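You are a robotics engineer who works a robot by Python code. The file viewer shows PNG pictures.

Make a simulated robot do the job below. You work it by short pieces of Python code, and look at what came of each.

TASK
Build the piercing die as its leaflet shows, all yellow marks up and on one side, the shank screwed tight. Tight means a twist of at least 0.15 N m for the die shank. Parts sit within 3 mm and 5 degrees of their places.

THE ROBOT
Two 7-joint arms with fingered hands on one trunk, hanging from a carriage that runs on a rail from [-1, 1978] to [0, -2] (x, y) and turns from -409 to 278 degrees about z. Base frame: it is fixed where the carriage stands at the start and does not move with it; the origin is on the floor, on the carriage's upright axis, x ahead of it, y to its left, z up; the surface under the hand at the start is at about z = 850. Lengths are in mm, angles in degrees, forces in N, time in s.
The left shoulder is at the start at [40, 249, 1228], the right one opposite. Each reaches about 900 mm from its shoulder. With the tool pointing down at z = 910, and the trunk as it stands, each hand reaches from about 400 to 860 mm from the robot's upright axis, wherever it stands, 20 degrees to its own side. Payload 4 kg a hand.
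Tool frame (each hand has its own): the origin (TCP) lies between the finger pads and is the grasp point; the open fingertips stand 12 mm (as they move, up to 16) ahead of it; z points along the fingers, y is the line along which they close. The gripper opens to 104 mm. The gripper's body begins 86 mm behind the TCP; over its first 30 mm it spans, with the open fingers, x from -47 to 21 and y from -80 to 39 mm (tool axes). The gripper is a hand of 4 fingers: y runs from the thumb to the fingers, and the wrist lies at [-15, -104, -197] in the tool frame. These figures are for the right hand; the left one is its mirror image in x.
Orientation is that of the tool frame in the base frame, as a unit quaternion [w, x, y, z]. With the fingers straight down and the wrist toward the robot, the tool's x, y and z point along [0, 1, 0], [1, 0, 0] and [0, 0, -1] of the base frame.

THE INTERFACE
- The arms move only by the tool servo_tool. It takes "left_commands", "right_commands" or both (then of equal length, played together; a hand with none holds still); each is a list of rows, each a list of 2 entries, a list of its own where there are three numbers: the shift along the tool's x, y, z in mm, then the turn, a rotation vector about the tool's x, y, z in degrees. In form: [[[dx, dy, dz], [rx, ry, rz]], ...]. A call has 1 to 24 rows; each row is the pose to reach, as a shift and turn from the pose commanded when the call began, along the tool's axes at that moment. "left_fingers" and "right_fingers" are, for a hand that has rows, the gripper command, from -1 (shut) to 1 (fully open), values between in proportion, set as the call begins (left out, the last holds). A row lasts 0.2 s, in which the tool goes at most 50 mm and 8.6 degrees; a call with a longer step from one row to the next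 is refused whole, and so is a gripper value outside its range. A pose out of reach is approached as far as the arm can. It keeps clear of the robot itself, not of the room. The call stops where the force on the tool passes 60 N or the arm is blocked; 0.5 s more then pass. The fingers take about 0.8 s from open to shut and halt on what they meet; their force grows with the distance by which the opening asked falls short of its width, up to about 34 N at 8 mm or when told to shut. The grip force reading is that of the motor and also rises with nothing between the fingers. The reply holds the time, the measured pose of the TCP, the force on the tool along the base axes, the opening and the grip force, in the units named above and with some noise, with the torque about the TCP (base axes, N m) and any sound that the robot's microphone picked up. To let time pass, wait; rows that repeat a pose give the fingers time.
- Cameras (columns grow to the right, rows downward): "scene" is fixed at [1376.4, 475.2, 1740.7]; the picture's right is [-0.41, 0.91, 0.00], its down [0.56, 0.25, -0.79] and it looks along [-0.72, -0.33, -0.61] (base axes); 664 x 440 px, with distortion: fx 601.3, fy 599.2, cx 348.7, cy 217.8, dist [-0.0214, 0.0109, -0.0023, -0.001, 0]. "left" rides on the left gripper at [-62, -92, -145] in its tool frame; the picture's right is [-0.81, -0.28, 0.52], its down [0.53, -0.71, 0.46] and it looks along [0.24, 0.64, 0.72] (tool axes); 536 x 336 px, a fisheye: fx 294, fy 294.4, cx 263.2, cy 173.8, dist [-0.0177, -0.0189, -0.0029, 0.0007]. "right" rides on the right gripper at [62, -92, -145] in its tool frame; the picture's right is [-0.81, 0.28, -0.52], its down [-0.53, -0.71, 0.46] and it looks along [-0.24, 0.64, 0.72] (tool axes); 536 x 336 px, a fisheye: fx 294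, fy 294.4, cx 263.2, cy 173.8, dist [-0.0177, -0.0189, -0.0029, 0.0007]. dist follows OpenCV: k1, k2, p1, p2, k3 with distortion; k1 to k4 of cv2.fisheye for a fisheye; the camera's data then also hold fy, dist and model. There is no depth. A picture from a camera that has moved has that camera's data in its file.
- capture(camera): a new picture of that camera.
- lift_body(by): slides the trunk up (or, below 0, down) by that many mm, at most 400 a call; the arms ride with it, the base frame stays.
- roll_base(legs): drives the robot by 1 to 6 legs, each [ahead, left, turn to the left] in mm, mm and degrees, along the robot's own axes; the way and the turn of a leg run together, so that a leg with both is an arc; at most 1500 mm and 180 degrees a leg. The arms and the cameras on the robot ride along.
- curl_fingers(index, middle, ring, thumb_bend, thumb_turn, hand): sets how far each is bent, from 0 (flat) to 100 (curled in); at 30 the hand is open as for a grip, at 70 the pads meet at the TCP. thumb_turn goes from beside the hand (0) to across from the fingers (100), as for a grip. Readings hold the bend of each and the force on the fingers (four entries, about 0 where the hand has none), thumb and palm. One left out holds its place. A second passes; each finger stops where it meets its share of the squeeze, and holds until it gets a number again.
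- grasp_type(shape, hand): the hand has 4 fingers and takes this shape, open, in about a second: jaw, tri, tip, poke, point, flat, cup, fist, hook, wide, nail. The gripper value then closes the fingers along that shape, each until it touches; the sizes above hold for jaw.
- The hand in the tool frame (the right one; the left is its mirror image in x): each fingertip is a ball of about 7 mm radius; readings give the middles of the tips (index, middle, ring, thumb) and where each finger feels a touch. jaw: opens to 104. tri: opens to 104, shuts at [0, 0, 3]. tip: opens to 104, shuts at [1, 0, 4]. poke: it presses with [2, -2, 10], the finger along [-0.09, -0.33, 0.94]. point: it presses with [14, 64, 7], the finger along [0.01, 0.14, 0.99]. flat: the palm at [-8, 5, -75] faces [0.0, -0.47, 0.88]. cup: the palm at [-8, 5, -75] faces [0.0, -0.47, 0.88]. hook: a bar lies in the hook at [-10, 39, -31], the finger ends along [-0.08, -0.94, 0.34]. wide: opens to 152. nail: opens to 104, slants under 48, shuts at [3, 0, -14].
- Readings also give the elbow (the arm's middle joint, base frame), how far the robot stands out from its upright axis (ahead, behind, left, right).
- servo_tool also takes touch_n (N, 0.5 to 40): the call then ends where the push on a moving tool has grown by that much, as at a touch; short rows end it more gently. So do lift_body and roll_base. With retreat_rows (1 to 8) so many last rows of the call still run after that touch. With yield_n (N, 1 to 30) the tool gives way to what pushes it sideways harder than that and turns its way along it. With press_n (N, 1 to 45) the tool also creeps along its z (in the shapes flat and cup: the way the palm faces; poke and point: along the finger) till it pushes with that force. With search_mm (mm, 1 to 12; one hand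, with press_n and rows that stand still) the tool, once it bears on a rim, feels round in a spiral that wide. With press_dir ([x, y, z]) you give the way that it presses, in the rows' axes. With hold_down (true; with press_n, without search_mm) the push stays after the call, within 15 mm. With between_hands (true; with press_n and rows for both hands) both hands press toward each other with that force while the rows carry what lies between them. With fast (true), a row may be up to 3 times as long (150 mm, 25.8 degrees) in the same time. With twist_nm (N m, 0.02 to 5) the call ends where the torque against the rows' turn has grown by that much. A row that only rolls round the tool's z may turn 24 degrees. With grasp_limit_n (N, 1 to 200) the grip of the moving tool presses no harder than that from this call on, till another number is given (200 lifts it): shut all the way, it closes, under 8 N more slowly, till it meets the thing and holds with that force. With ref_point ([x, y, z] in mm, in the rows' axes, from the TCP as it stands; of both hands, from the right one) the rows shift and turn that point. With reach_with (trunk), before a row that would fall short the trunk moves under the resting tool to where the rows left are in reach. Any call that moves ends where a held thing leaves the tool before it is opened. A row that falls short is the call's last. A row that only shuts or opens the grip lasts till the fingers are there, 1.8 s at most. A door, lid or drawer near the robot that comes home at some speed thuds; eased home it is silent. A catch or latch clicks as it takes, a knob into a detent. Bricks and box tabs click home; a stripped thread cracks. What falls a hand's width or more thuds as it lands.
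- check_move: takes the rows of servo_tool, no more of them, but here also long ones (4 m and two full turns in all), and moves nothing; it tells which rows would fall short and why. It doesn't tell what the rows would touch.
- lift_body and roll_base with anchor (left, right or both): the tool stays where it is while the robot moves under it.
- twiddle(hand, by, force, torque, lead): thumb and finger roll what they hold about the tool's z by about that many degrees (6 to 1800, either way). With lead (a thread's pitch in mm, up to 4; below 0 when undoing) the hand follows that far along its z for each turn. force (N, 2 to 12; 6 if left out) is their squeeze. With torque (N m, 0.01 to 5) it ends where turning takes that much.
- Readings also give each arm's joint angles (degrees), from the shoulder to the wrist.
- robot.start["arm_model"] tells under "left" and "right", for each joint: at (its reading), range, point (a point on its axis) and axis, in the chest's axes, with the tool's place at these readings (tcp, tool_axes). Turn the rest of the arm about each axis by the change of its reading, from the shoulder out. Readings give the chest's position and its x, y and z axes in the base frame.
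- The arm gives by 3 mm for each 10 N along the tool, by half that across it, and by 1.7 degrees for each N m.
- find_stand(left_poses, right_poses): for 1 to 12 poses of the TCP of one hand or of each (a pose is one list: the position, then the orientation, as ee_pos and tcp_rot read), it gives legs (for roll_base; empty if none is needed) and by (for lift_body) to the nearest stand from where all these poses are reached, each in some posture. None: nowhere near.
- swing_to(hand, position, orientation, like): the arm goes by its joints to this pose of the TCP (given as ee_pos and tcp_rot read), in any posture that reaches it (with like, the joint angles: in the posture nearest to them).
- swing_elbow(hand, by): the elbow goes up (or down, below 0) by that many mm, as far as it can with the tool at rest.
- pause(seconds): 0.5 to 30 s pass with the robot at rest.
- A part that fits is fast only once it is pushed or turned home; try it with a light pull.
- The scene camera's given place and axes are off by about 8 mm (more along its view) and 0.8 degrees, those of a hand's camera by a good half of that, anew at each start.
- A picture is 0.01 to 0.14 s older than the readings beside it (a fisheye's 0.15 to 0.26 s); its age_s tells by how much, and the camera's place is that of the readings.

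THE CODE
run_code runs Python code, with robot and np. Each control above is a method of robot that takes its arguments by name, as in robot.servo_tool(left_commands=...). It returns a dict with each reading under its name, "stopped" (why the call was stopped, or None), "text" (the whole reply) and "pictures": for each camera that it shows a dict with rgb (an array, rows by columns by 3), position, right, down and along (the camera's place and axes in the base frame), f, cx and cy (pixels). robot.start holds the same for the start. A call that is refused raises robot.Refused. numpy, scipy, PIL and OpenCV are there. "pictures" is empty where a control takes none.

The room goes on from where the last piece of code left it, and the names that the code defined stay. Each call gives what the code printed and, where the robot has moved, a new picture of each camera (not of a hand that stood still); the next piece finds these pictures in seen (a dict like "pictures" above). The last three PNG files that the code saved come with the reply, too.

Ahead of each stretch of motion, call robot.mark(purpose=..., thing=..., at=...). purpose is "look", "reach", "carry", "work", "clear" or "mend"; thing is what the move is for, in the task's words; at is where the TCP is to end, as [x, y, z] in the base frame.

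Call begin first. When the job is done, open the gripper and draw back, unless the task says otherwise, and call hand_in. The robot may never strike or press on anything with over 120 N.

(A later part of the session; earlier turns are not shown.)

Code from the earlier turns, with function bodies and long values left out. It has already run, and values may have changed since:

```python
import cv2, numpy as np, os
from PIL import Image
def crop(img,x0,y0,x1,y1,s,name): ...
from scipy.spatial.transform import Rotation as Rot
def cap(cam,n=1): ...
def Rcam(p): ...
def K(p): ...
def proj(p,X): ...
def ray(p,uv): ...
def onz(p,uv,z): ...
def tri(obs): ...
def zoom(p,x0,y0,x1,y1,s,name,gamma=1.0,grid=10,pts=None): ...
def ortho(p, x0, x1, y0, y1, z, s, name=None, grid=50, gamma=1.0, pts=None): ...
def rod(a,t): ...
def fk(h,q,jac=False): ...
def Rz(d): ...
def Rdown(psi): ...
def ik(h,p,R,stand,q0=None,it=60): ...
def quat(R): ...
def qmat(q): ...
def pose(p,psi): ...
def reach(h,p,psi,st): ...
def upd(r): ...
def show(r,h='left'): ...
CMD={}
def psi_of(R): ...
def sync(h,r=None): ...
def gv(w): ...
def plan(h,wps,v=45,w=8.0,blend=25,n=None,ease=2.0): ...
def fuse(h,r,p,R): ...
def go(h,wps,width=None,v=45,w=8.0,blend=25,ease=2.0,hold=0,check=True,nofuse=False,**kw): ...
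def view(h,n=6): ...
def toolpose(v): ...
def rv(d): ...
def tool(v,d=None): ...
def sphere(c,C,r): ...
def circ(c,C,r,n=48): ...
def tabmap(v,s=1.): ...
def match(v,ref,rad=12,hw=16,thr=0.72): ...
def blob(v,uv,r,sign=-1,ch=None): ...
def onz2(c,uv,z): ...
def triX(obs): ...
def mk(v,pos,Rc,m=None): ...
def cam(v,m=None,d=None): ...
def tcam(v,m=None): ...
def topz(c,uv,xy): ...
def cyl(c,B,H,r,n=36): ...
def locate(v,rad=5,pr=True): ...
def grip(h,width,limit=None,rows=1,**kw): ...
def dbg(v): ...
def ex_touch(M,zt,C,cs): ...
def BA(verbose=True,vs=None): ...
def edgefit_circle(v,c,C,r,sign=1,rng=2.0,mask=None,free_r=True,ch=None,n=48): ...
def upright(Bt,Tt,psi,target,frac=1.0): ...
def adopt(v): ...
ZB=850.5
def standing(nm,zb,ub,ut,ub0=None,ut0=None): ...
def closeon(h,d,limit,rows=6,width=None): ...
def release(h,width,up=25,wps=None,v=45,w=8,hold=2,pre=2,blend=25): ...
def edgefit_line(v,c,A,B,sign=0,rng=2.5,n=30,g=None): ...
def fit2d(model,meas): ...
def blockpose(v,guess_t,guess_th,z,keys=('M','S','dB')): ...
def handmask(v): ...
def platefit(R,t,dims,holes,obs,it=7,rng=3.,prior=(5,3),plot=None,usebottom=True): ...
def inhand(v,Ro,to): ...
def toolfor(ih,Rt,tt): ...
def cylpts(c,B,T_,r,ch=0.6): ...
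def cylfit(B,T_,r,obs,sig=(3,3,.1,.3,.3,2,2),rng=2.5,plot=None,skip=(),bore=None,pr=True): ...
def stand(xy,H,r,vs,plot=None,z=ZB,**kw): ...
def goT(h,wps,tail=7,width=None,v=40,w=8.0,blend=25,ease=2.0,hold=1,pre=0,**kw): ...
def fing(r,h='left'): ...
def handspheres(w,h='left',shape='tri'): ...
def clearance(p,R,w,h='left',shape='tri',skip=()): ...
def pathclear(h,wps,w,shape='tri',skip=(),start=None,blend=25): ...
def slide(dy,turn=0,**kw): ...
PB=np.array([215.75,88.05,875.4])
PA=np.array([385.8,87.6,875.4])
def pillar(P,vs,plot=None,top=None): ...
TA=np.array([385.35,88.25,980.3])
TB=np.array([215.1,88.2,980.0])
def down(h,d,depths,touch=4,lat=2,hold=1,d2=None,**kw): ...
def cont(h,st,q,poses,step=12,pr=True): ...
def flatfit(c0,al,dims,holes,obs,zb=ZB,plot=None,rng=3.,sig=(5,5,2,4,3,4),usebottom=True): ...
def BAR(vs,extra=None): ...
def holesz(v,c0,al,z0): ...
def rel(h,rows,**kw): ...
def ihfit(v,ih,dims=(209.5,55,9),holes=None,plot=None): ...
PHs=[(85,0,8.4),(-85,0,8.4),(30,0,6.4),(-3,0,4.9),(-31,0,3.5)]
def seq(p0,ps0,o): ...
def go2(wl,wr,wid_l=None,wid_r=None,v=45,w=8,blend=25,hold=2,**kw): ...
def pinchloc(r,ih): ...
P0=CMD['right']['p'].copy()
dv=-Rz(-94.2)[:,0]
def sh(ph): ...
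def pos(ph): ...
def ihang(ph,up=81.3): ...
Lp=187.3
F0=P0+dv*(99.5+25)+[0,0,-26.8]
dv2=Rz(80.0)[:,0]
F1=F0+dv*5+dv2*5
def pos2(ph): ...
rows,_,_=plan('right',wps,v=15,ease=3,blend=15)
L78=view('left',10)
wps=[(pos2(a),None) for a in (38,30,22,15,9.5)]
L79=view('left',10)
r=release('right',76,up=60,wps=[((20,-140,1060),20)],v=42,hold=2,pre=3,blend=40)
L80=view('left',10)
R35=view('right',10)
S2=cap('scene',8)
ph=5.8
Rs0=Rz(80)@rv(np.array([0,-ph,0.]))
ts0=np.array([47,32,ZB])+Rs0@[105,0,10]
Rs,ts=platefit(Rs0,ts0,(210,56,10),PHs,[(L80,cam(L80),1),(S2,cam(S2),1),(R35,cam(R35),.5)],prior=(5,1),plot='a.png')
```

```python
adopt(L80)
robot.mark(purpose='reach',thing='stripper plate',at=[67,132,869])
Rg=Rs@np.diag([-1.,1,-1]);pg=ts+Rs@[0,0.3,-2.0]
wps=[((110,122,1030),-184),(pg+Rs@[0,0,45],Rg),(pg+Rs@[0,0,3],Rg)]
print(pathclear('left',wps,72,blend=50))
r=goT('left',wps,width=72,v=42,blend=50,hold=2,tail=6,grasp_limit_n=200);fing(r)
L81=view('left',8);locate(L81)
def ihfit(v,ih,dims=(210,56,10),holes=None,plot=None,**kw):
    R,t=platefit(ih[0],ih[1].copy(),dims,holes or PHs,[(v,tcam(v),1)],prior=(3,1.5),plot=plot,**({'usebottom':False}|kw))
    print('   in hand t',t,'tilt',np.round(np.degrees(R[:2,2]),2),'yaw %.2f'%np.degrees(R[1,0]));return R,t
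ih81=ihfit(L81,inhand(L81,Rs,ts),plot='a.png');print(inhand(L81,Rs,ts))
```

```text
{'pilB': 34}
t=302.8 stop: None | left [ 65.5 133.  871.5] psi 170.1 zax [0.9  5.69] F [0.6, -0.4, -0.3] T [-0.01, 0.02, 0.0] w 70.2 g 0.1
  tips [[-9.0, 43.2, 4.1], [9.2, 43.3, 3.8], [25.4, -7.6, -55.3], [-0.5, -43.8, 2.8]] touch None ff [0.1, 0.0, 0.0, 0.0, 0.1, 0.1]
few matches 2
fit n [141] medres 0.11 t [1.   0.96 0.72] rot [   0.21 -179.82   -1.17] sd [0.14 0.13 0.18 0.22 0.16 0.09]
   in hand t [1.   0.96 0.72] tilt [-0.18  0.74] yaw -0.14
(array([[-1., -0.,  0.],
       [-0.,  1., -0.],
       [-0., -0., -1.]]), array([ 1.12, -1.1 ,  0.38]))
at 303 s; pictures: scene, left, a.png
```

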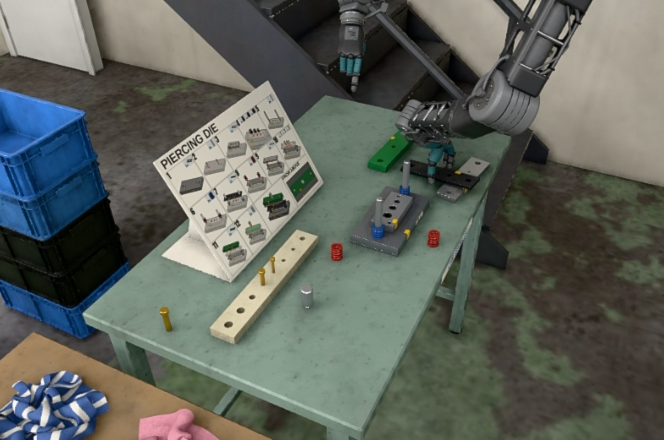

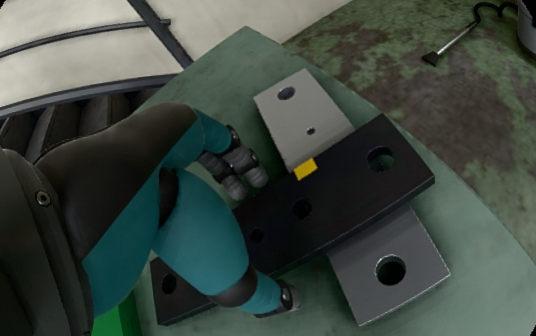

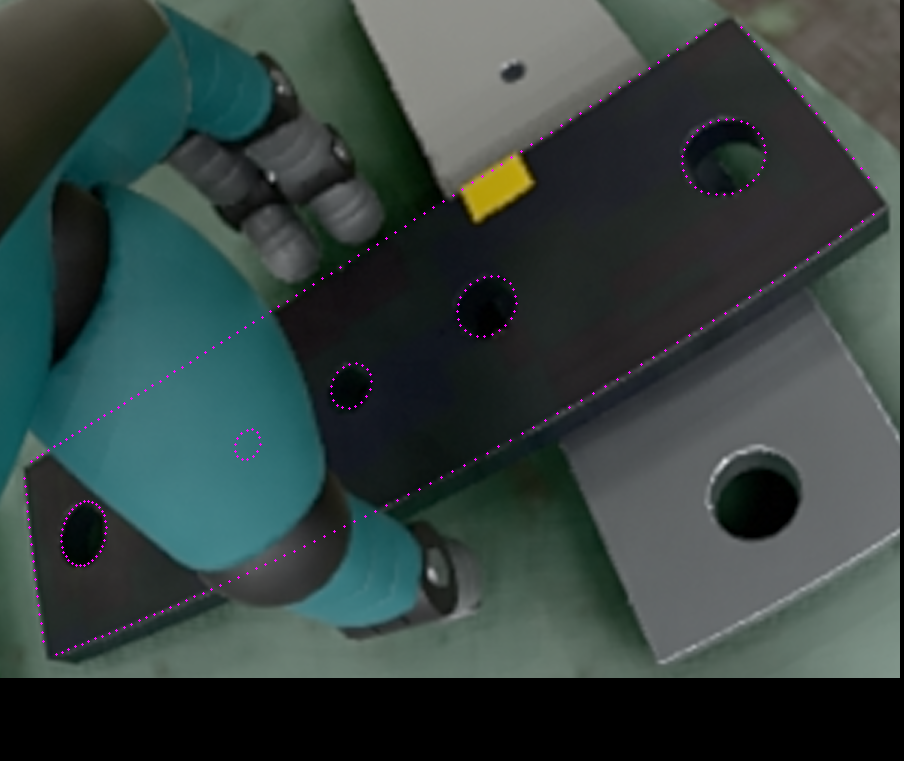

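```python
r=rel('left',[((1.0,1.2,1.8),(0,0,0)),((1.0,1.2,2.9),(0,0,0))])
r=rel('left',[((0,0,0),(0,0,0))]*5,left_fingers=-1.,grasp_limit_n=12)
if not r['stopped'] and r['left_grasp_force']>8:
    r=rel('left',[((0,0,0),(0,0,0))]*2,left_fingers=-1.,grasp_limit_n=20)
L82=view('left',8)
ih82=ihfit(L82,(ih81[0],ih81[1]-[1,1.2,2.9]),plot='a.png')
for i in (0,1,3): print(ih82[0].T@(np.array(r['left_touch'][i])-ih82[1]))
```

```text
t=303.5 stop: None | left [ 64.8 132.  868.8] psi 170.1 zax [0.9  5.69] F [-0.8, -0.6, -0.2] T [0.02, 0.0, 0.01] w 70.2 g 0.0
  tips [[-9.0, 43.2, 4.1], [9.2, 43.3, 3.8], [25.4, -7.6, -55.3], [-0.5, -43.8, 2.8]] touch None ff [0.0, 0.0, 0.1, 0.1, 0.0, 0.1]
t=305.3 stop: None | left [ 64.7 132.2 868.7] psi 170.2 zax [0.97 5.6 ] F [-0.1, 0.3, 0.1] T [0.01, -0.04, -0.05] w 50.3 g 11.7
  tips [[-7.6, 31.4, 4.3], [9.0, 32.4, 2.4], [25.6, -7.7, -60.7], [1.0, -34.1, 2.6]] touch [[-8.2, 27.2, 4.1], [9.4, 27.1, 2.6], None, [-0.1, -28.6, 2.7]] ff [5.8, 5.2, 0.1, 0.1, 10.7, 0.0]
t=306.1 stop: None | left [ 65.9 132.  869.6] psi 170.1 zax [0.9  5.69] F [0.1, -0.4, -0.6] T [-0.04, -0.03, 0.02] w 47.1 g 20.5
  tips [[-9.3, 31.1, 4.0], [8.8, 31.6, 3.8], [25.0, -4.9, -66.1], [1.0, -34.1, 2.6]] touch [[-9.1, 25.5, 3.9], [9.0, 25.2, 3.8], None, [0.6, -29.2, 2.9]] ff [10.7, 9.3, 0.0, 0.1, 19.0, 0.0]
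fit n [144] medres 0.12 t [-0.07 -0.47 -0.48] rot [   0.26 -179.9    -1.4 ] sd [0.12 0.11 0.16 0.19 0.14 0.08]
   in hand t [-0.07 -0.47 -0.48] tilt [-0.1   0.89] yaw -0.17
[ 8.96 26.06 -3.96]
[-9.14 25.7  -3.89]
[ -0.58 -28.68  -3.82]
at 306 s; pictures: scene, left, a.png
```

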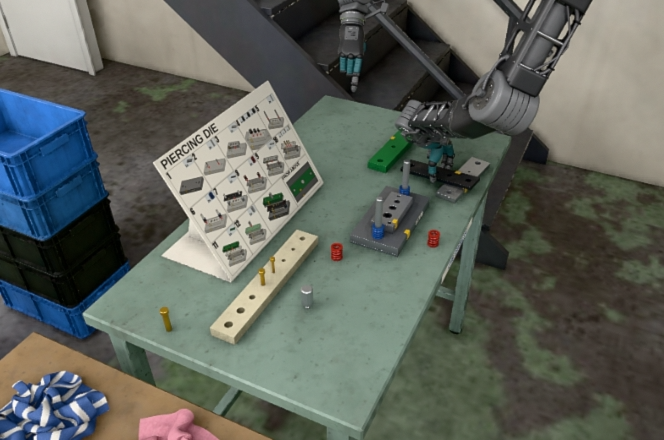

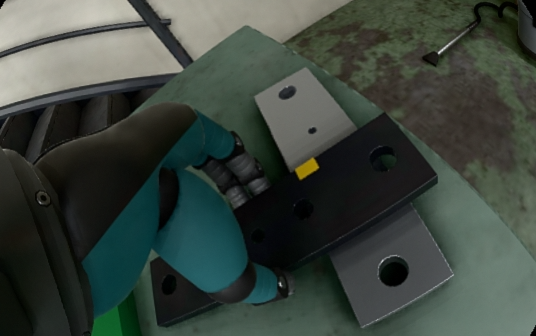

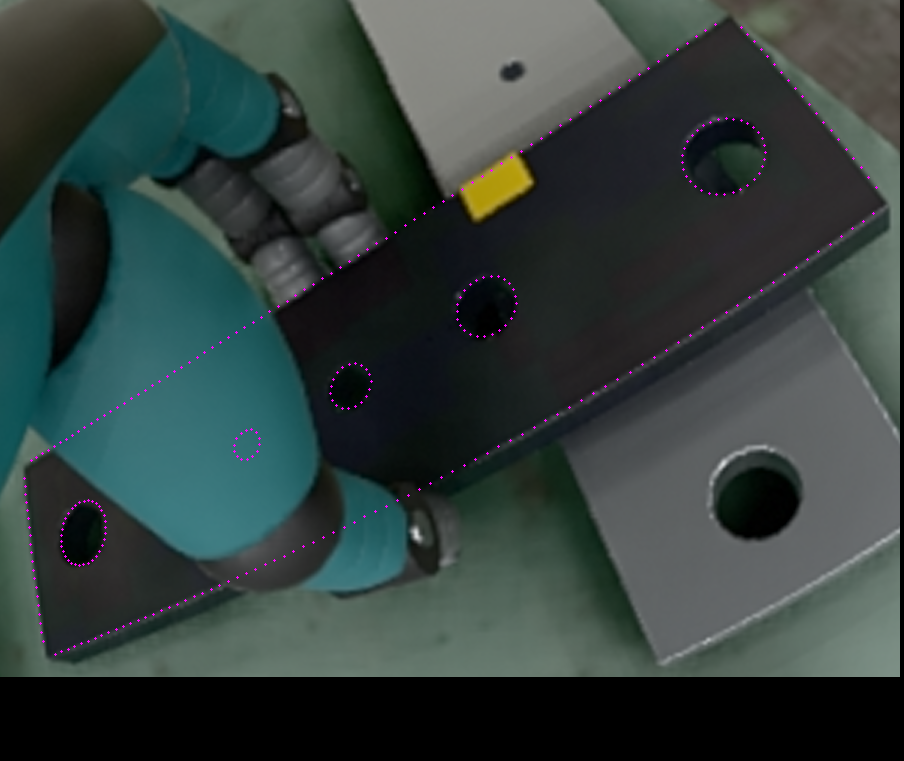

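```python
r=rel('left',[((0,0,z),(0,0,0)) for z in (2,4,5.5,6.5,6.5,6.5)])
L83=view('left',8)
ih83=ihfit(L83,ih82)
for i in (0,1,3): print(ih83[0].T@(np.array(r['left_touch'][i])-ih83[1]))
```

```text
t=307.4 stop: None | left [ 64.8 131.7 867.3] psi 170.0 zax [0.74 5.7 ] F [0.3, 1.7, 11.4] T [0.04, 0.08, -0.05] w 47.3 g 19.8
  tips [[-8.7, 30.2, 4.4], [8.7, 30.1, 2.9], [25.0, -4.9, -66.1], [-0.7, -35.0, 3.2]] touch [[-9.0, 26.0, 4.7], [9.0, 26.7, 3.4], None, [-0.4, -30.2, 2.2]] ff [11.1, 10.5, 0.0, 0.1, 21.6, 0.1]
fit n [143] medres 0.12 t [-0.67 -0.79 -2.48] rot [  -0.13 -179.56   -1.12] sd [0.16 0.14 0.19 0.23 0.18 0.1 ]
   in hand t [-0.67 -0.79 -2.48] tilt [-0.43  0.72] yaw 0.08
[ 8.42 26.86 -6.78]
[-9.59 27.57 -5.6 ]
[ -0.28 -29.35  -5.04]
at 307 s; pictures: scene
```

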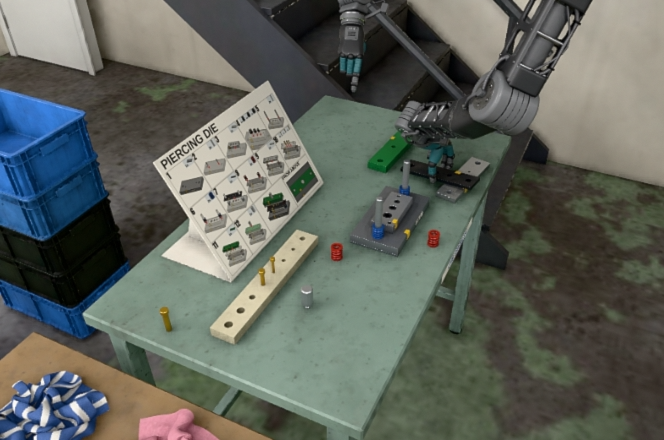

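```python
robot.mark(purpose='carry',thing='stripper plate',at=[301,88,915])
p0=CMD['left']['p'].copy()
r=go('left',[(p0+[0,0,14],None),(p0+[0,0,36],-190)],v=7,w=2,ease=2.5,blend=8,hold=2,nofuse=True);fing(r)
L84=view('left',8);locate(L84)
ih84=ihfit(L84,ih82,plot='a.png')
for i in (0,1,3): print(ih84[0].T@(np.array(r['left_touch'][i])-ih84[1]))
```

```text
t=309.5 stop: None | left [ 66.  132.9 897.5] psi 170.0 zax [-0.07  0.09] F [-0.4, -0.7, -9.3] T [0.01, 0.0, -0.02] w 46.8 g 20.4
  tips [[-9.8, 31.1, 3.9], [9.4, 30.7, 4.1], [25.0, -4.9, -66.1], [0.3, -34.4, 2.6]] touch [[-9.0, 26.3, 3.6], [8.6, 26.4, 3.8], None, [0.0, -30.7, 2.6]] ff [10.1, 8.9, 0.0, 0.0, 19.1, 0.1]
few matches 2
fit n [153] medres 0.11 t [ 0.2  -0.89 -0.85] rot [ -0.4  179.11   1.74] sd [0.19 0.17 0.25 0.32 0.27 0.13]
   in hand t [ 0.2  -0.89 -0.85] tilt [0.88 1.12] yaw -0.25
[ 9.02 27.32 -4.06]
[-8.59 27.34 -3.99]
[  0.28 -29.73  -4.04]
at 310 s; pictures: scene, left, a.png
```

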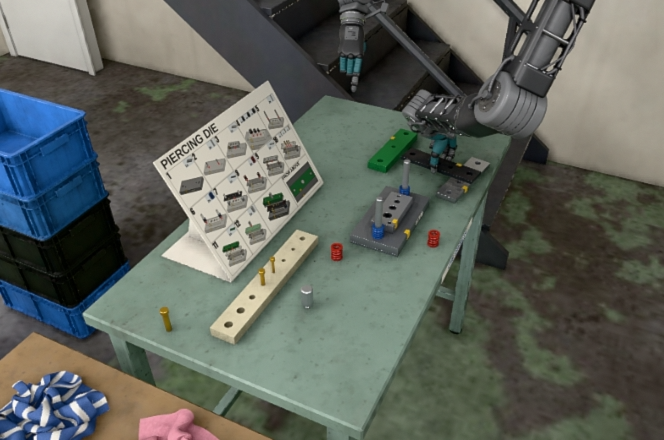

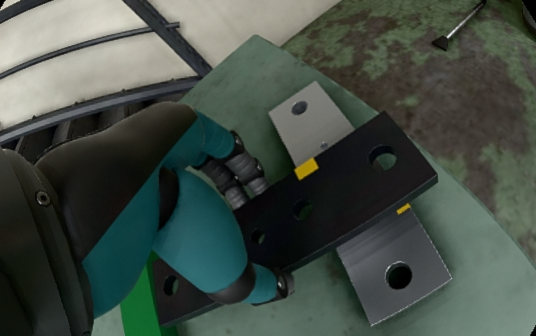

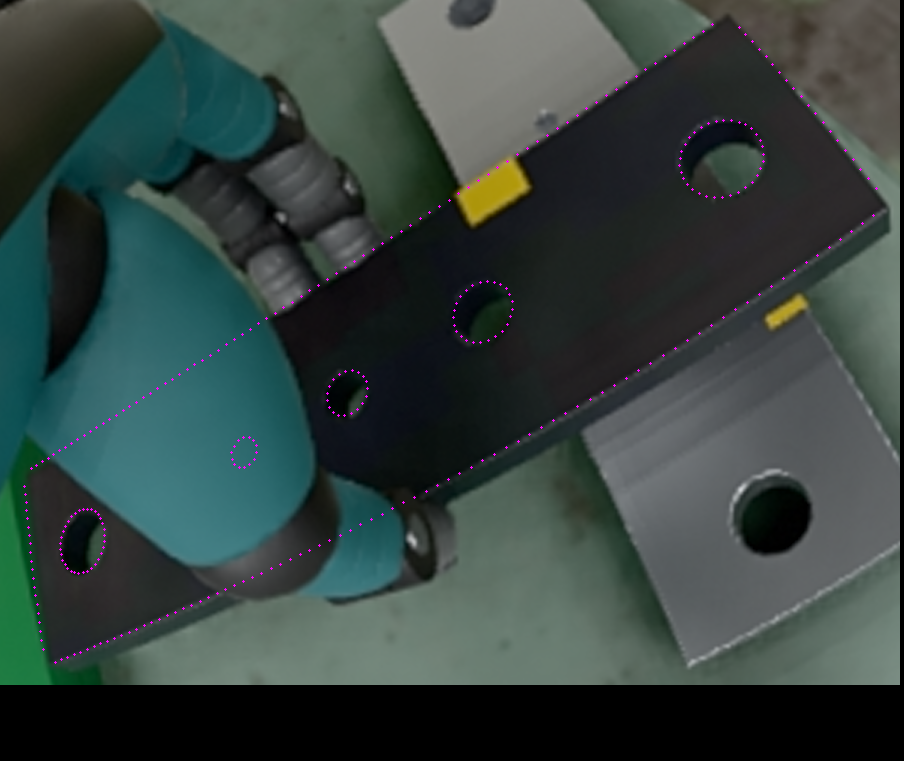

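```python
print(CMD['left']['p']);sync('left')
ihS=(ih84[0],ih84[1])
pt,Rt=toolfor(ihS,Rz(0.0),(300.2,88.1,996));print(pt,Rt)
wps=[((84,130,985),-197),((150,113,1015),-218),(pt+[0,0,15],Rt),(pt,Rt)]
rows,_,_=plan('left',wps,v=19,w=5,blend=35,ease=3);print(len(rows))
r=go('left',wps,v=19,w=5,blend=35,ease=3,hold=24-len(rows),nofuse=True);fing(r)
L85=view('left',8);locate(L85);R36=view('right',10);locate(R36);S2=cap('scene',8)
ih85=ihfit(L85,ih84,plot='a.png')
for i in (0,1,3): print(ih85[0].T@(np.array(r['left_touch'][i])-ih85[1]))
```

```text
[ 65.56 131.89 898.32]
[300.39  89.01 995.16] [[-1.   -0.   -0.02]
 [-0.    1.    0.02]
 [ 0.02  0.02 -1.  ]]
23
t=315.1 stop: None | left [300.4  88.4 996.3] psi 90.6 zax [-0.81  1.03] F [0.9, -0.6, -8.8] T [0.04, 0.0, -0.01] w 46.5 g 20.0
  tips [[-9.8, 31.1, 3.9], [9.4, 30.7, 4.1], [25.4, -3.8, -65.8], [0.3, -34.4, 2.6]] touch [[-8.5, 26.6, 4.2], [8.9, 26.0, 5.1], None, [-0.3, -29.8, 2.5]] ff [10.3, 8.9, 0.0, 0.1, 19.3, 0.1]
locate n 39 d [-0.99  0.13 -0.18 -0.01 -0.03 -0.03] sd [0.23 0.31 0.47] tool [299.81  88.44 996.96] cmd [300.39  89.01 995.16]
locate n 52 d [ 0.45  0.52  1.28 -0.02 -0.04  0.01] sd [0.24 0.25 0.31] tool [  18.98 -139.   1062.84] cmd [  20. -140. 1060.]
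fit n [178] medres 0.16 t [ 0.09 -1.23 -0.49] rot [  0.34 178.89   1.29] sd [0.06 0.11 0.11 0.15 0.08 0.07]
   in hand t [ 0.09 -1.23 -0.49] tilt [1.1  0.82] yaw 0.23
[ 8.61 27.86 -4.46]
[-8.81 27.34 -5.03]
[  0.22 -28.53  -3.41]
at 315 s; pictures: scene, left, a.png
```

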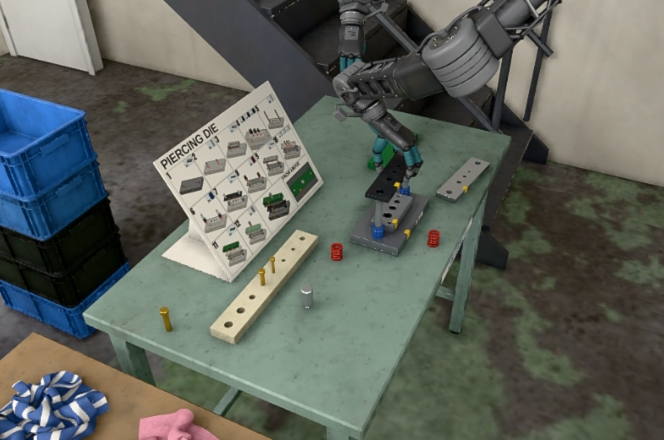

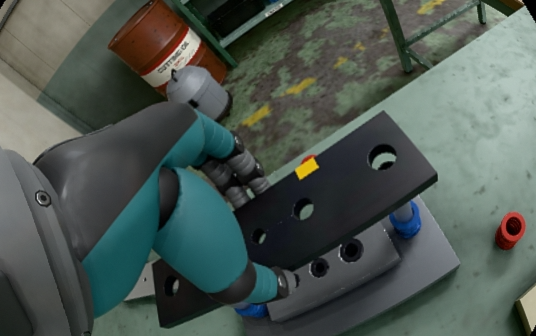

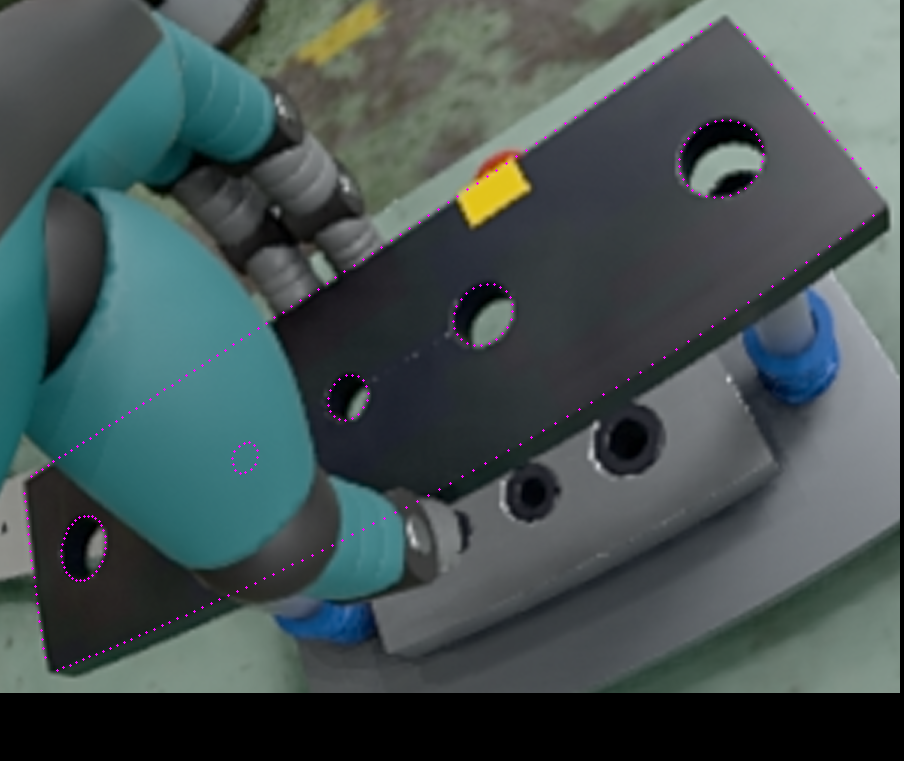

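```python
def worldplate(v,ih):
    p,R=tool(v);Rw=R@ih[0];tw=p+R@ih[1]
    return Rw,tw
def rep(Rw,tw,T=10):
    print('centre',tw,'yaw %.2f'%np.degrees(np.arctan2(Rw[1,0],Rw[0,0])),'tilt',np.degrees(Rw[:2,2]),'holeA',tw+Rw@[85,0,-T],'holeB',tw+Rw@[-85,0,-T])
Rw,tw=worldplate(L85,ih85);rep(Rw,tw)
R2,t2=platefit(Rw,tw,(210,56,10),PHs,[(R36,cam(R36),1),(S2,cam(S2),1)],prior=(2,.5),plot='b.png');rep(R2,t2)
bA=pillar(PA,[R36,S2,L80,L79],top=np.array(TA,float));bB=pillar(PB,[R36,L80,L79,R35],top=np.array(TB,float))
c=cam(L85)
pts=np.vstack([circ(c,TA,7),circ(c,np.array(TA)-[0,0,1],8),circ(c,[330.1,88.3,895.4],11.4),circ(c,[297.15,88.4,895.4],9.4),circ(c,tw+Rw@[85,0,-10],8.4,24)])
zoom(L85,300,130,430,290,7,'a.png',gamma=.6,pts=pts);
```

```text
centre [299.73  87.21 997.43] yaw 0.70 tilt [-0.42 -0.33] holeA [384.8   88.3  988.05] holeB [214.81  86.23 986.8 ]
fit n [254, 134] medres 0.21 t [300.94  87.25 998.2 ] rot [ 0.08 -0.7   0.82] sd [0.22 0.09 0.1  0.21 0.07 0.08]
centre [300.94  87.25 998.2 ] yaw 0.82 tilt [-0.7  -0.08] holeA [386.04  88.48 989.24] holeB [216.07  86.06 987.17]
cyl n [22, 31, 34, 34] B [384.71  89.45 875.4 ] T [386.16  86.69 974.06] r 7.74 len 98.71 sd [0.21 0.45 0.05 0.29 0.62 0.55 0.09]
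cyl n [26, 34, 34, 34] B [215.52  88.4  875.4 ] T [216.92  88.3  979.9 ] r 7.81 len 104.51 sd [0.39 0.31 0.05 0.45 0.38 0.19 0.08]
at 315 s; pictures: b.png, a.png
```

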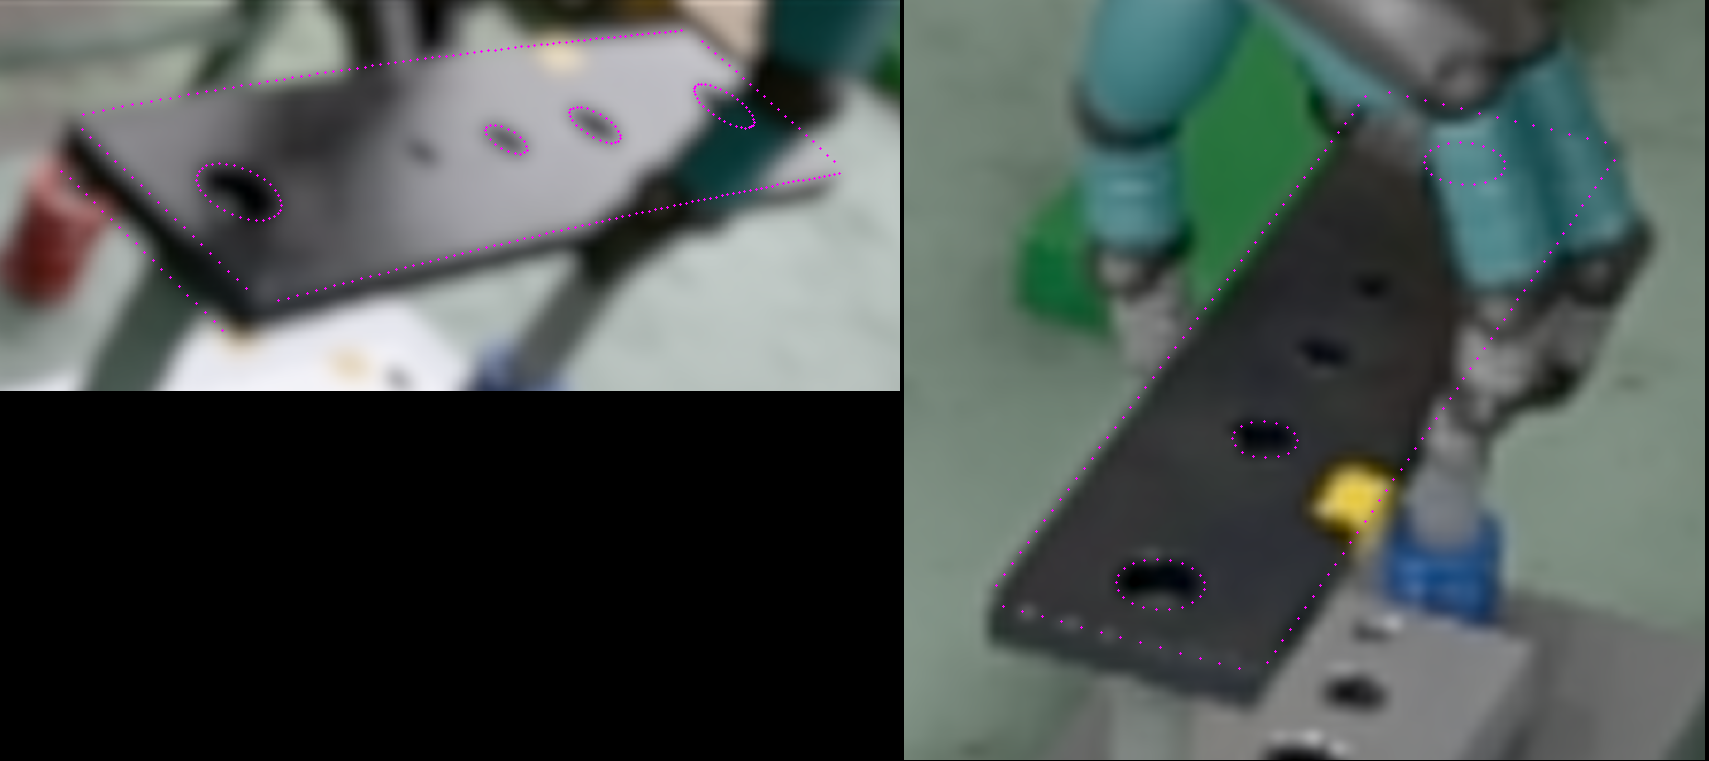

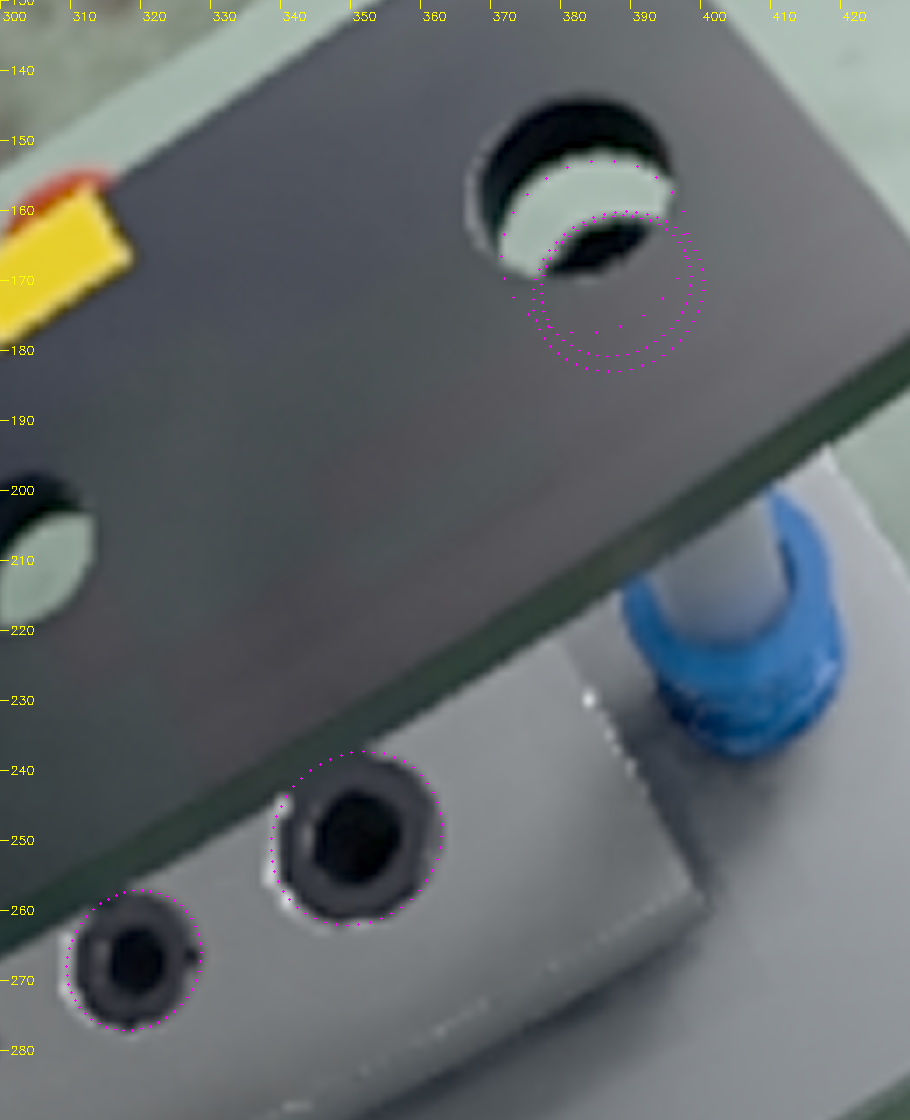

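```python
adopt(L85)
def moveplate(h,v,Rw,tw,Rt,tt,fr,**kw):
    """rows that take the held plate from (Rw,tw) to (Rt,tt); fr: list of (share of the sideways/turn, dz)"""
    p,R=tool(v);dR=Rt@Rw.T;w=np.degrees(Rot.from_matrix(dR).as_rotvec());rows=[]
    for f,dz in fr:
        Rf=rv(w*f);pf=tw+(np.array(tt)-tw)*f+Rf@(p-tw)-[0,0,dz]
        rows.append((R.T@(pf-p),R.T@w*f))
    return rel(h,rows,**kw)
Rm=Rz(0.75)@rv(np.array([0.2,-0.55,0]));tm=np.array([300.0,87.2,997.5])
r=moveplate('left',L85,Rm,tm,Rz(0.0),(300.5,88.2,997.5),[(0.6,1),(1,2.5),(1,4),(1,4.5),(1,4.5),(1,4.5)])
L86=view('left',8);locate(L86);R37=view('right',10);locate(R37);S2=cap('scene',8)
ih86=ihfit(L86,ih85)
Rw,tw=worldplate(L86,ih86);rep(Rw,tw)
R2,t2=platefit(Rw,tw,(210,56,10),PHs,[(R37,cam(R37),1),(S2,cam(S2),1)],prior=(2,.5));rep(R2,t2)
c=cam(L86)
pts=np.vstack([circ(c,TA,7),circ(c,TB,7),circ(c,[330.1,88.3,895.4],11.4),circ(c,[297.15,88.4,895.4],9.4)])
a=zoom(L86,355,135,415,195,12,None,gamma=.6,pts=pts);b=zoom(L86,150,260,210,320,12,None,gamma=.6,pts=pts);Image.fromarray(np.hstack([a,b])).save('a.png')
```

```text
t=316.6 stop: None | left [301.9  89.  992.1] psi 89.4 zax [-1.14  0.81] F [0.4, 0.1, -8.6] T [0.0, 0.03, -0.01] w 46.3 g 19.8
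  tips [[-9.8, 31.1, 3.9], [9.4, 30.7, 4.1], [25.4, -3.8, -65.8], [0.3, -34.4, 2.6]] touch [[-8.4, 25.5, 4.2], [9.3, 25.9, 4.4], None, [0.0, -29.8, 2.7]] ff [10.1, 9.4, 0.1, 0.1, 19.6, 0.0]
locate n 40 d [-1.    1.68  0.1   0.02  0.    0.02] sd [0.22 0.3  0.46] tool [301.22  89.7  992.54] cmd [300.32  89.45 992.45]
locate n 51 d [ 0.54  0.23  1.08 -0.02 -0.03 -0.  ] sd [0.24 0.25 0.31] tool [  19.07 -138.94 1062.89] cmd [  20. -140. 1060.]
fit n [183] medres 0.21 t [ 0.41 -0.93 -0.47] rot [ -0.8  179.06   1.37] sd [0.06 0.1  0.12 0.17 0.08 0.07]
   in hand t [ 0.41 -0.93 -0.47] tilt [0.93 0.88] yaw -0.50
centre [300.82  88.77 993.  ] yaw -1.03 tilt [ 0.18 -0.04] holeA [385.77  87.25 982.74] holeB [215.8   90.31 983.27]
fit n [234, 125] medres 0.23 t [302.62  88.22 993.63] rot [ 0.27 -0.22 -0.87] sd [0.25 0.1  0.11 0.21 0.08 0.09]
centre [302.62  88.22 993.63] yaw -0.87 tilt [-0.23 -0.26] holeA [387.65  86.97 983.96] holeB [217.67  89.56 983.3 ]
at 317 s; pictures: scene, left, a.png
```

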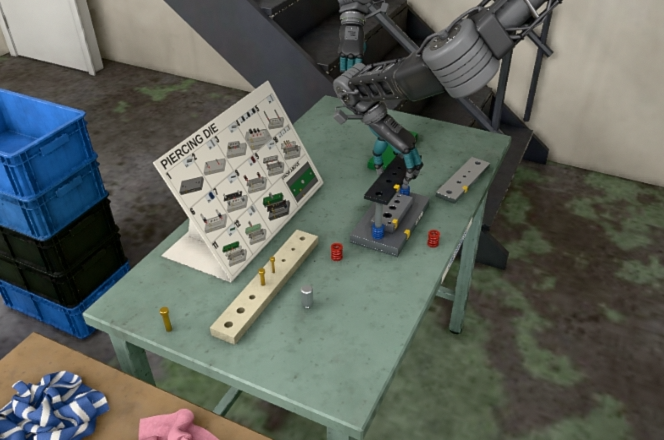

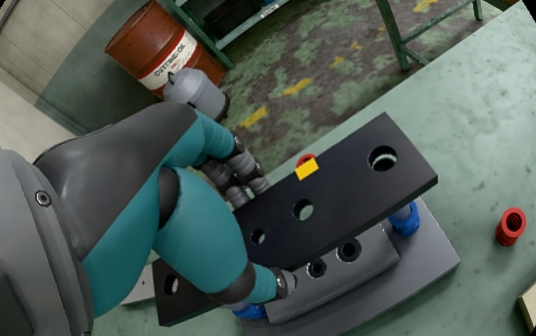

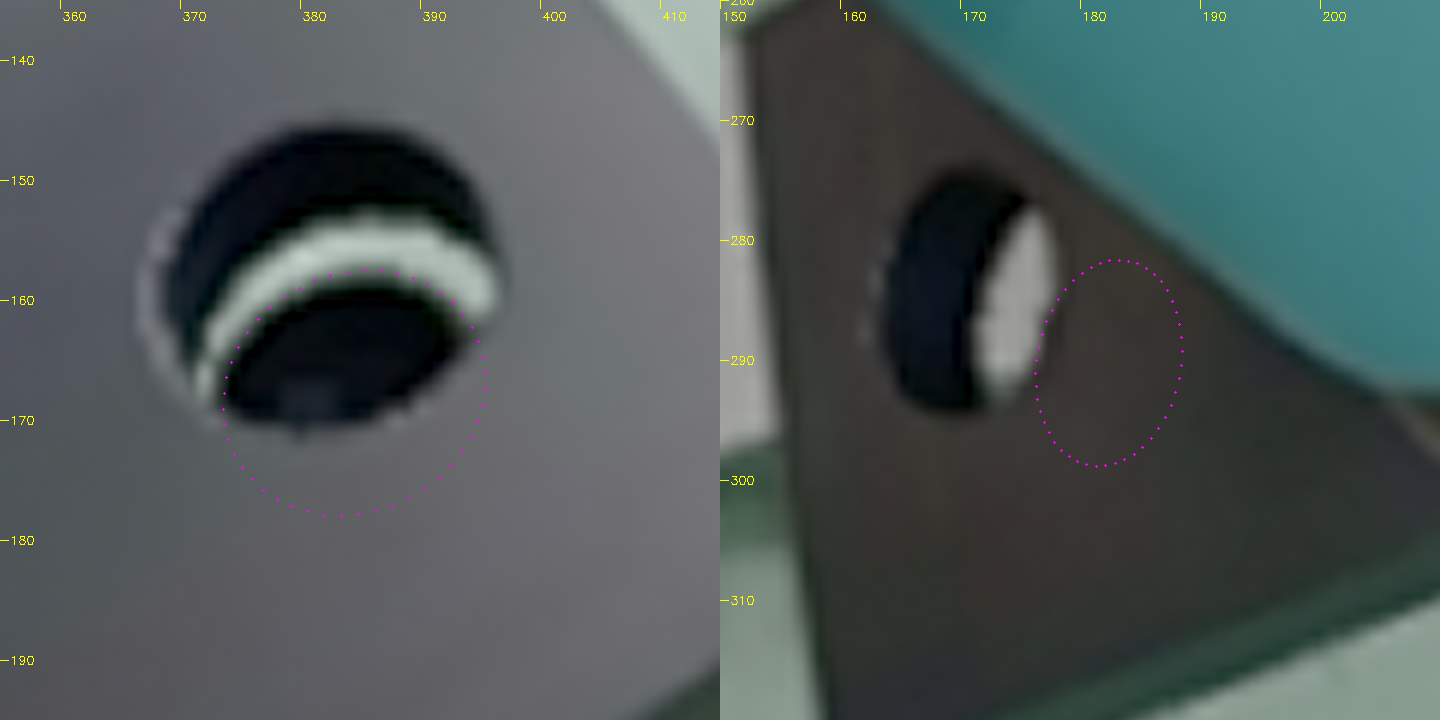

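```python
adopt(L86)
r=moveplate('left',L86,Rz(-0.6),tw,Rz(0.0),tw+[-0.5,-0.7,0],[(0.6,.5),(1,1.2),(1,1.2),(1,1.2),(1,1.2)])
def chk(ihp,name='a.png',dims=(210,56,10),holes=None):
    v=view('left',8);locate(v);ih=ihfit(v,ihp,dims,holes)
    Rw,tw=worldplate(v,ih);rep(Rw,tw,dims[2])
    c=cam(v);pts=np.vstack([circ(c,TA,7),circ(c,TB,7)])
    ims=[]
    for s_ in (1,-1):
        q=proj(c,tw+Rw@[85*s_,0,-3]);ims.append(zoom(v,round(q[0])-30,round(q[1])-30,round(q[0])+30,round(q[1])+30,12,None,gamma=.6,pts=pts))
    Image.fromarray(np.hstack(ims)).save(name);return v,ih,Rw,tw
L87,ih87,Rw,tw=chk(ih86)
R38=view('right',10);locate(R38);S2=cap('scene',8)
R2,t2=platefit(Rw,tw,(210,56,10),PHs,[(R38,cam(R38),1),(S2,cam(S2),1)],prior=(2,.5));rep(R2,t2)
```

```text
t=318.2 stop: None | left [299.6  88.8 990.7] psi 89.9 zax [-1.14  0.92] F [0.4, -0.7, -8.3] T [0.01, 0.01, 0.02] w 46.3 g 19.5
  tips [[-9.8, 31.1, 3.9], [9.4, 30.7, 4.1], [25.4, -3.8, -65.8], [0.7, -34.8, 2.8]] touch [[-9.5, 26.3, 4.2], [8.8, 25.8, 5.0], None, [0.1, -30.7, 2.9]] ff [10.1, 9.4, 0.1, 0.0, 19.5, 0.1]
locate n 37 d [-0.24  0.18  0.69  0.01 -0.04 -0.  ] sd [0.23 0.31 0.47] tool [300.28  88.48 991.49] cmd [300.71  89.01 991.34]
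fit n [183] medres 0.20 t [ 0.51 -0.96 -0.41] rot [ -0.98 178.89   1.38] sd [0.06 0.1  0.11 0.17 0.08 0.07]
   in hand t [ 0.51 -0.96 -0.41] tilt [1.1  0.89] yaw -0.62
centre [299.77  87.51 991.89] yaw -0.70 tilt [-0.04 -0.08] holeA [384.77  86.49 981.94] holeB [214.78  88.56 981.84]
locate n 50 d [ 0.42  0.33  1.06 -0.03 -0.04 -0.01] sd [0.24 0.25 0.31] tool [  18.95 -138.84 1062.88] cmd [  20. -140. 1060.]
fit n [237, 131] medres 0.24 t [302.06  87.43 992.39] rot [ 0.34 -0.23 -0.39] sd [0.24 0.1  0.11 0.23 0.08 0.09]
centre [302.06  87.43 992.39] yaw -0.39 tilt [-0.23 -0.34] holeA [387.09  86.92 982.72] holeB [217.1   88.07 982.05]
at 318 s; pictures: scene, a.png
```

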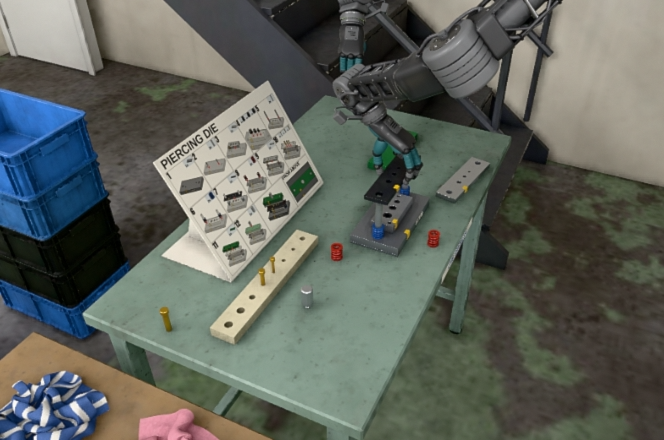

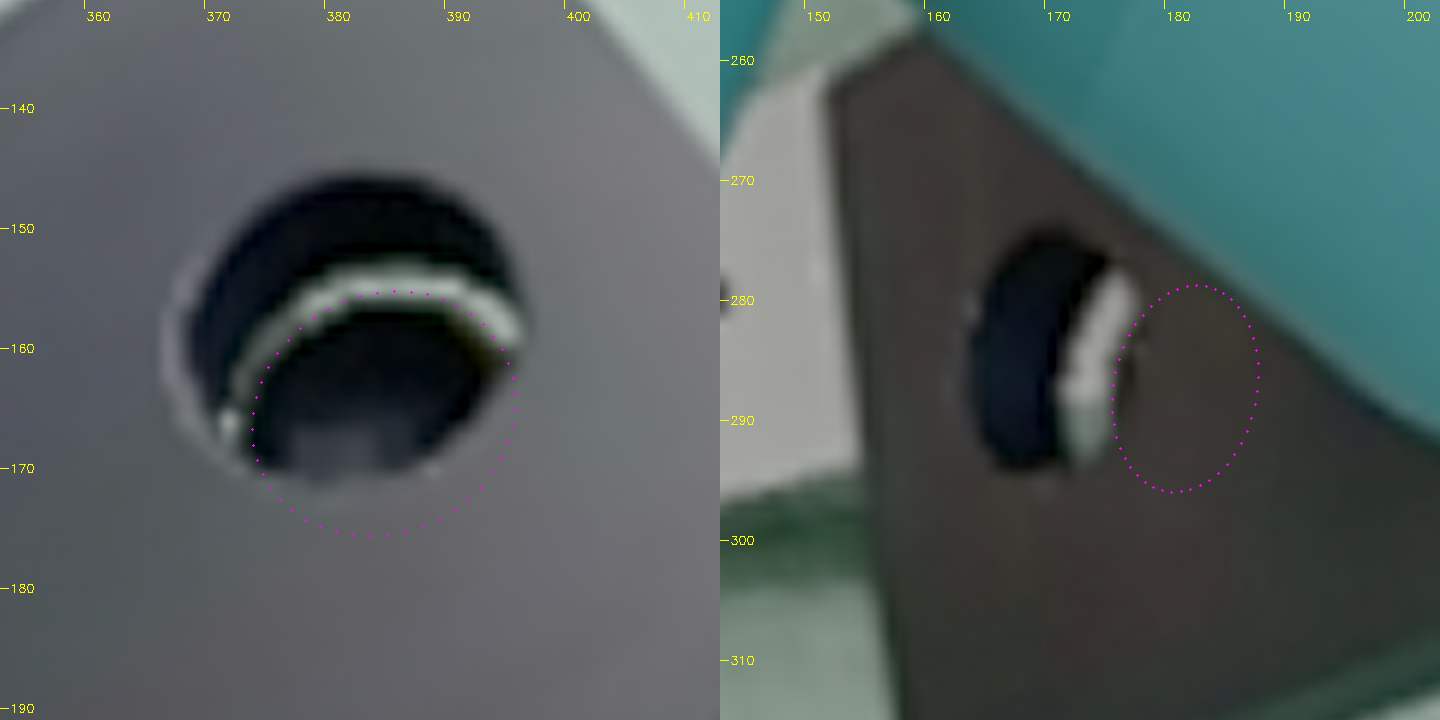

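```python
adopt(L87)
r=moveplate('left',L87,Rz(-0.45),tw,Rz(0.0),tw+[0.2,0.2,0],[(1,0.3),(1,1.2),(1,2.4),(1,3.6),(1,5),(1,6.5),(1,6.5),(1,6.5)],touch_n=4)
L88,ih88,Rw,tw=chk(ih87)
```

```text
t=320.0 stop: None | left [299.7  88.3 983.9] psi 90.4 zax [-1.26  1.03] F [0.2, 0.9, -9.5] T [0.0, 0.03, 0.02] w 46.3 g 20.2
  tips [[-9.8, 31.1, 3.9], [9.4, 30.7, 4.1], [25.4, -3.8, -65.8], [0.9, -33.8, 2.5]] touch [[-8.6, 25.9, 4.3], [8.3, 25.3, 3.3], None, [-0.1, -30.3, 3.1]] ff [10.3, 9.0, 0.1, 0.0, 19.3, 0.0]
locate n 40 d [-0.37  0.12 -0.09 -0.01 -0.04 -0.01] sd [0.22 0.31 0.47] tool [299.51  88.4  984.78] cmd [300.47  88.68 984.99]
fit n [169] medres 0.15 t [ 0.18 -1.03 -0.33] rot [ -0.21 178.83   1.53] sd [0.06 0.11 0.12 0.15 0.08 0.07]
   in hand t [ 0.18 -1.03 -0.33] tilt [1.16 0.98] yaw -0.12
centre [299.35  87.37 985.1 ] yaw 0.36 tilt [-0.07 -0.07] holeA [384.36  87.91 975.21] holeB [214.37  86.85 974.99]
at 320 s; pictures: scene, left, a.png
```

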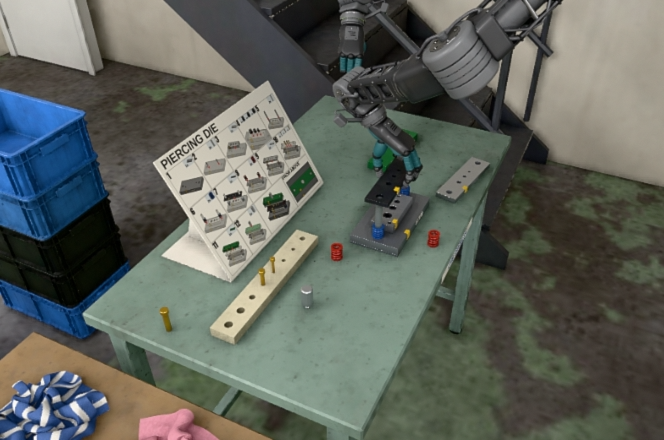

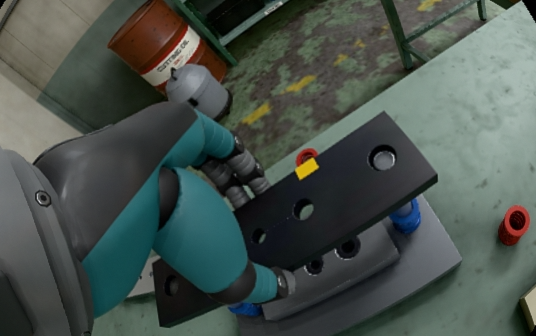

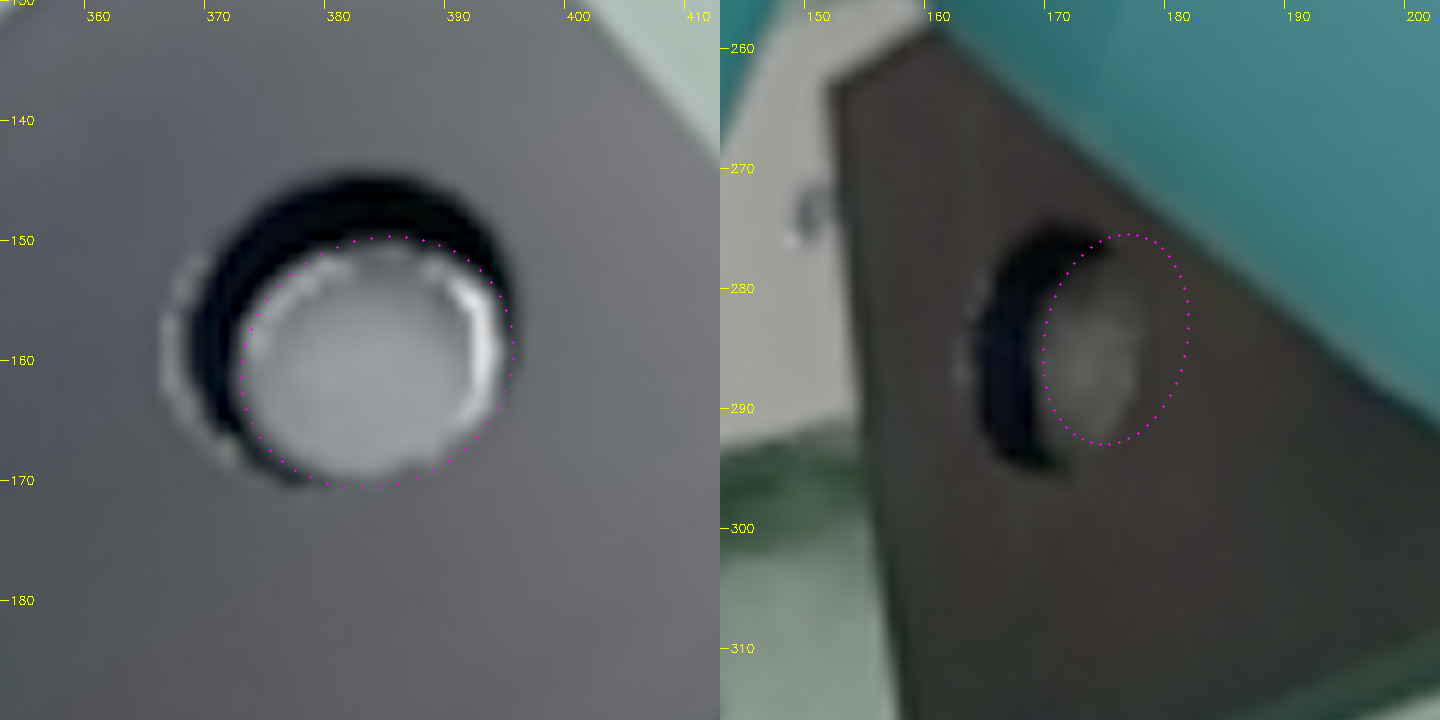

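```python
adopt(L88)
r=down('left',(0,0),[4,12,22,32,42,52,60,65,68,70,72,74,76,78],touch=7,lat=0,d2=(1.0,0.4))
L89=view('left',8);locate(L89);ih89=ihfit(L89,ih88);rep(*worldplate(L89,ih89))
```

```text
t=324.4 stop: stopped in row 14 (left hand): the force on the tool changed by as much as was asked; the commanded pose now lies on the row's line, as far along as the tool got | left [300.4  88.8 911. ] psi 90.4 zax [-1.26  0.91] F [-0.5, 0.1, -5.6] T [0.04, 0.0, 0.01] w 46.2 g 20.1
  tips [[-9.8, 31.1, 3.9], [9.4, 30.7, 4.1], [25.4, -3.8, -65.8], [0.9, -33.8, 2.5]] touch [[-8.6, 26.2, 3.9], [8.7, 26.4, 4.2], None, [0.0, -29.7, 2.8]] ff [10.7, 9.5, 0.0, 0.0, 19.5, 0.1]
locate n 47 d [-0.71  0.34  0.49 -0.05 -0.03  0.01] sd [0.21 0.22 0.19] tool [300.56  88.76 912.54] cmd [300.4  88.8 911. ]
fit n [126] medres 0.13 t [ 0.18 -1.   -0.25] rot [ -0.35 178.95   0.88] sd [0.07 0.13 0.11 0.23 0.1  0.11]
   in hand t [ 0.18 -1.   -0.25] tilt [1.04 0.57] yaw -0.22
centre [300.4   87.75 912.78] yaw 0.27 tilt [ 0.12 -0.42] holeA [385.38  88.23 902.61] holeB [215.38  87.42 902.95]
at 324 s; pictures: scene, left
```

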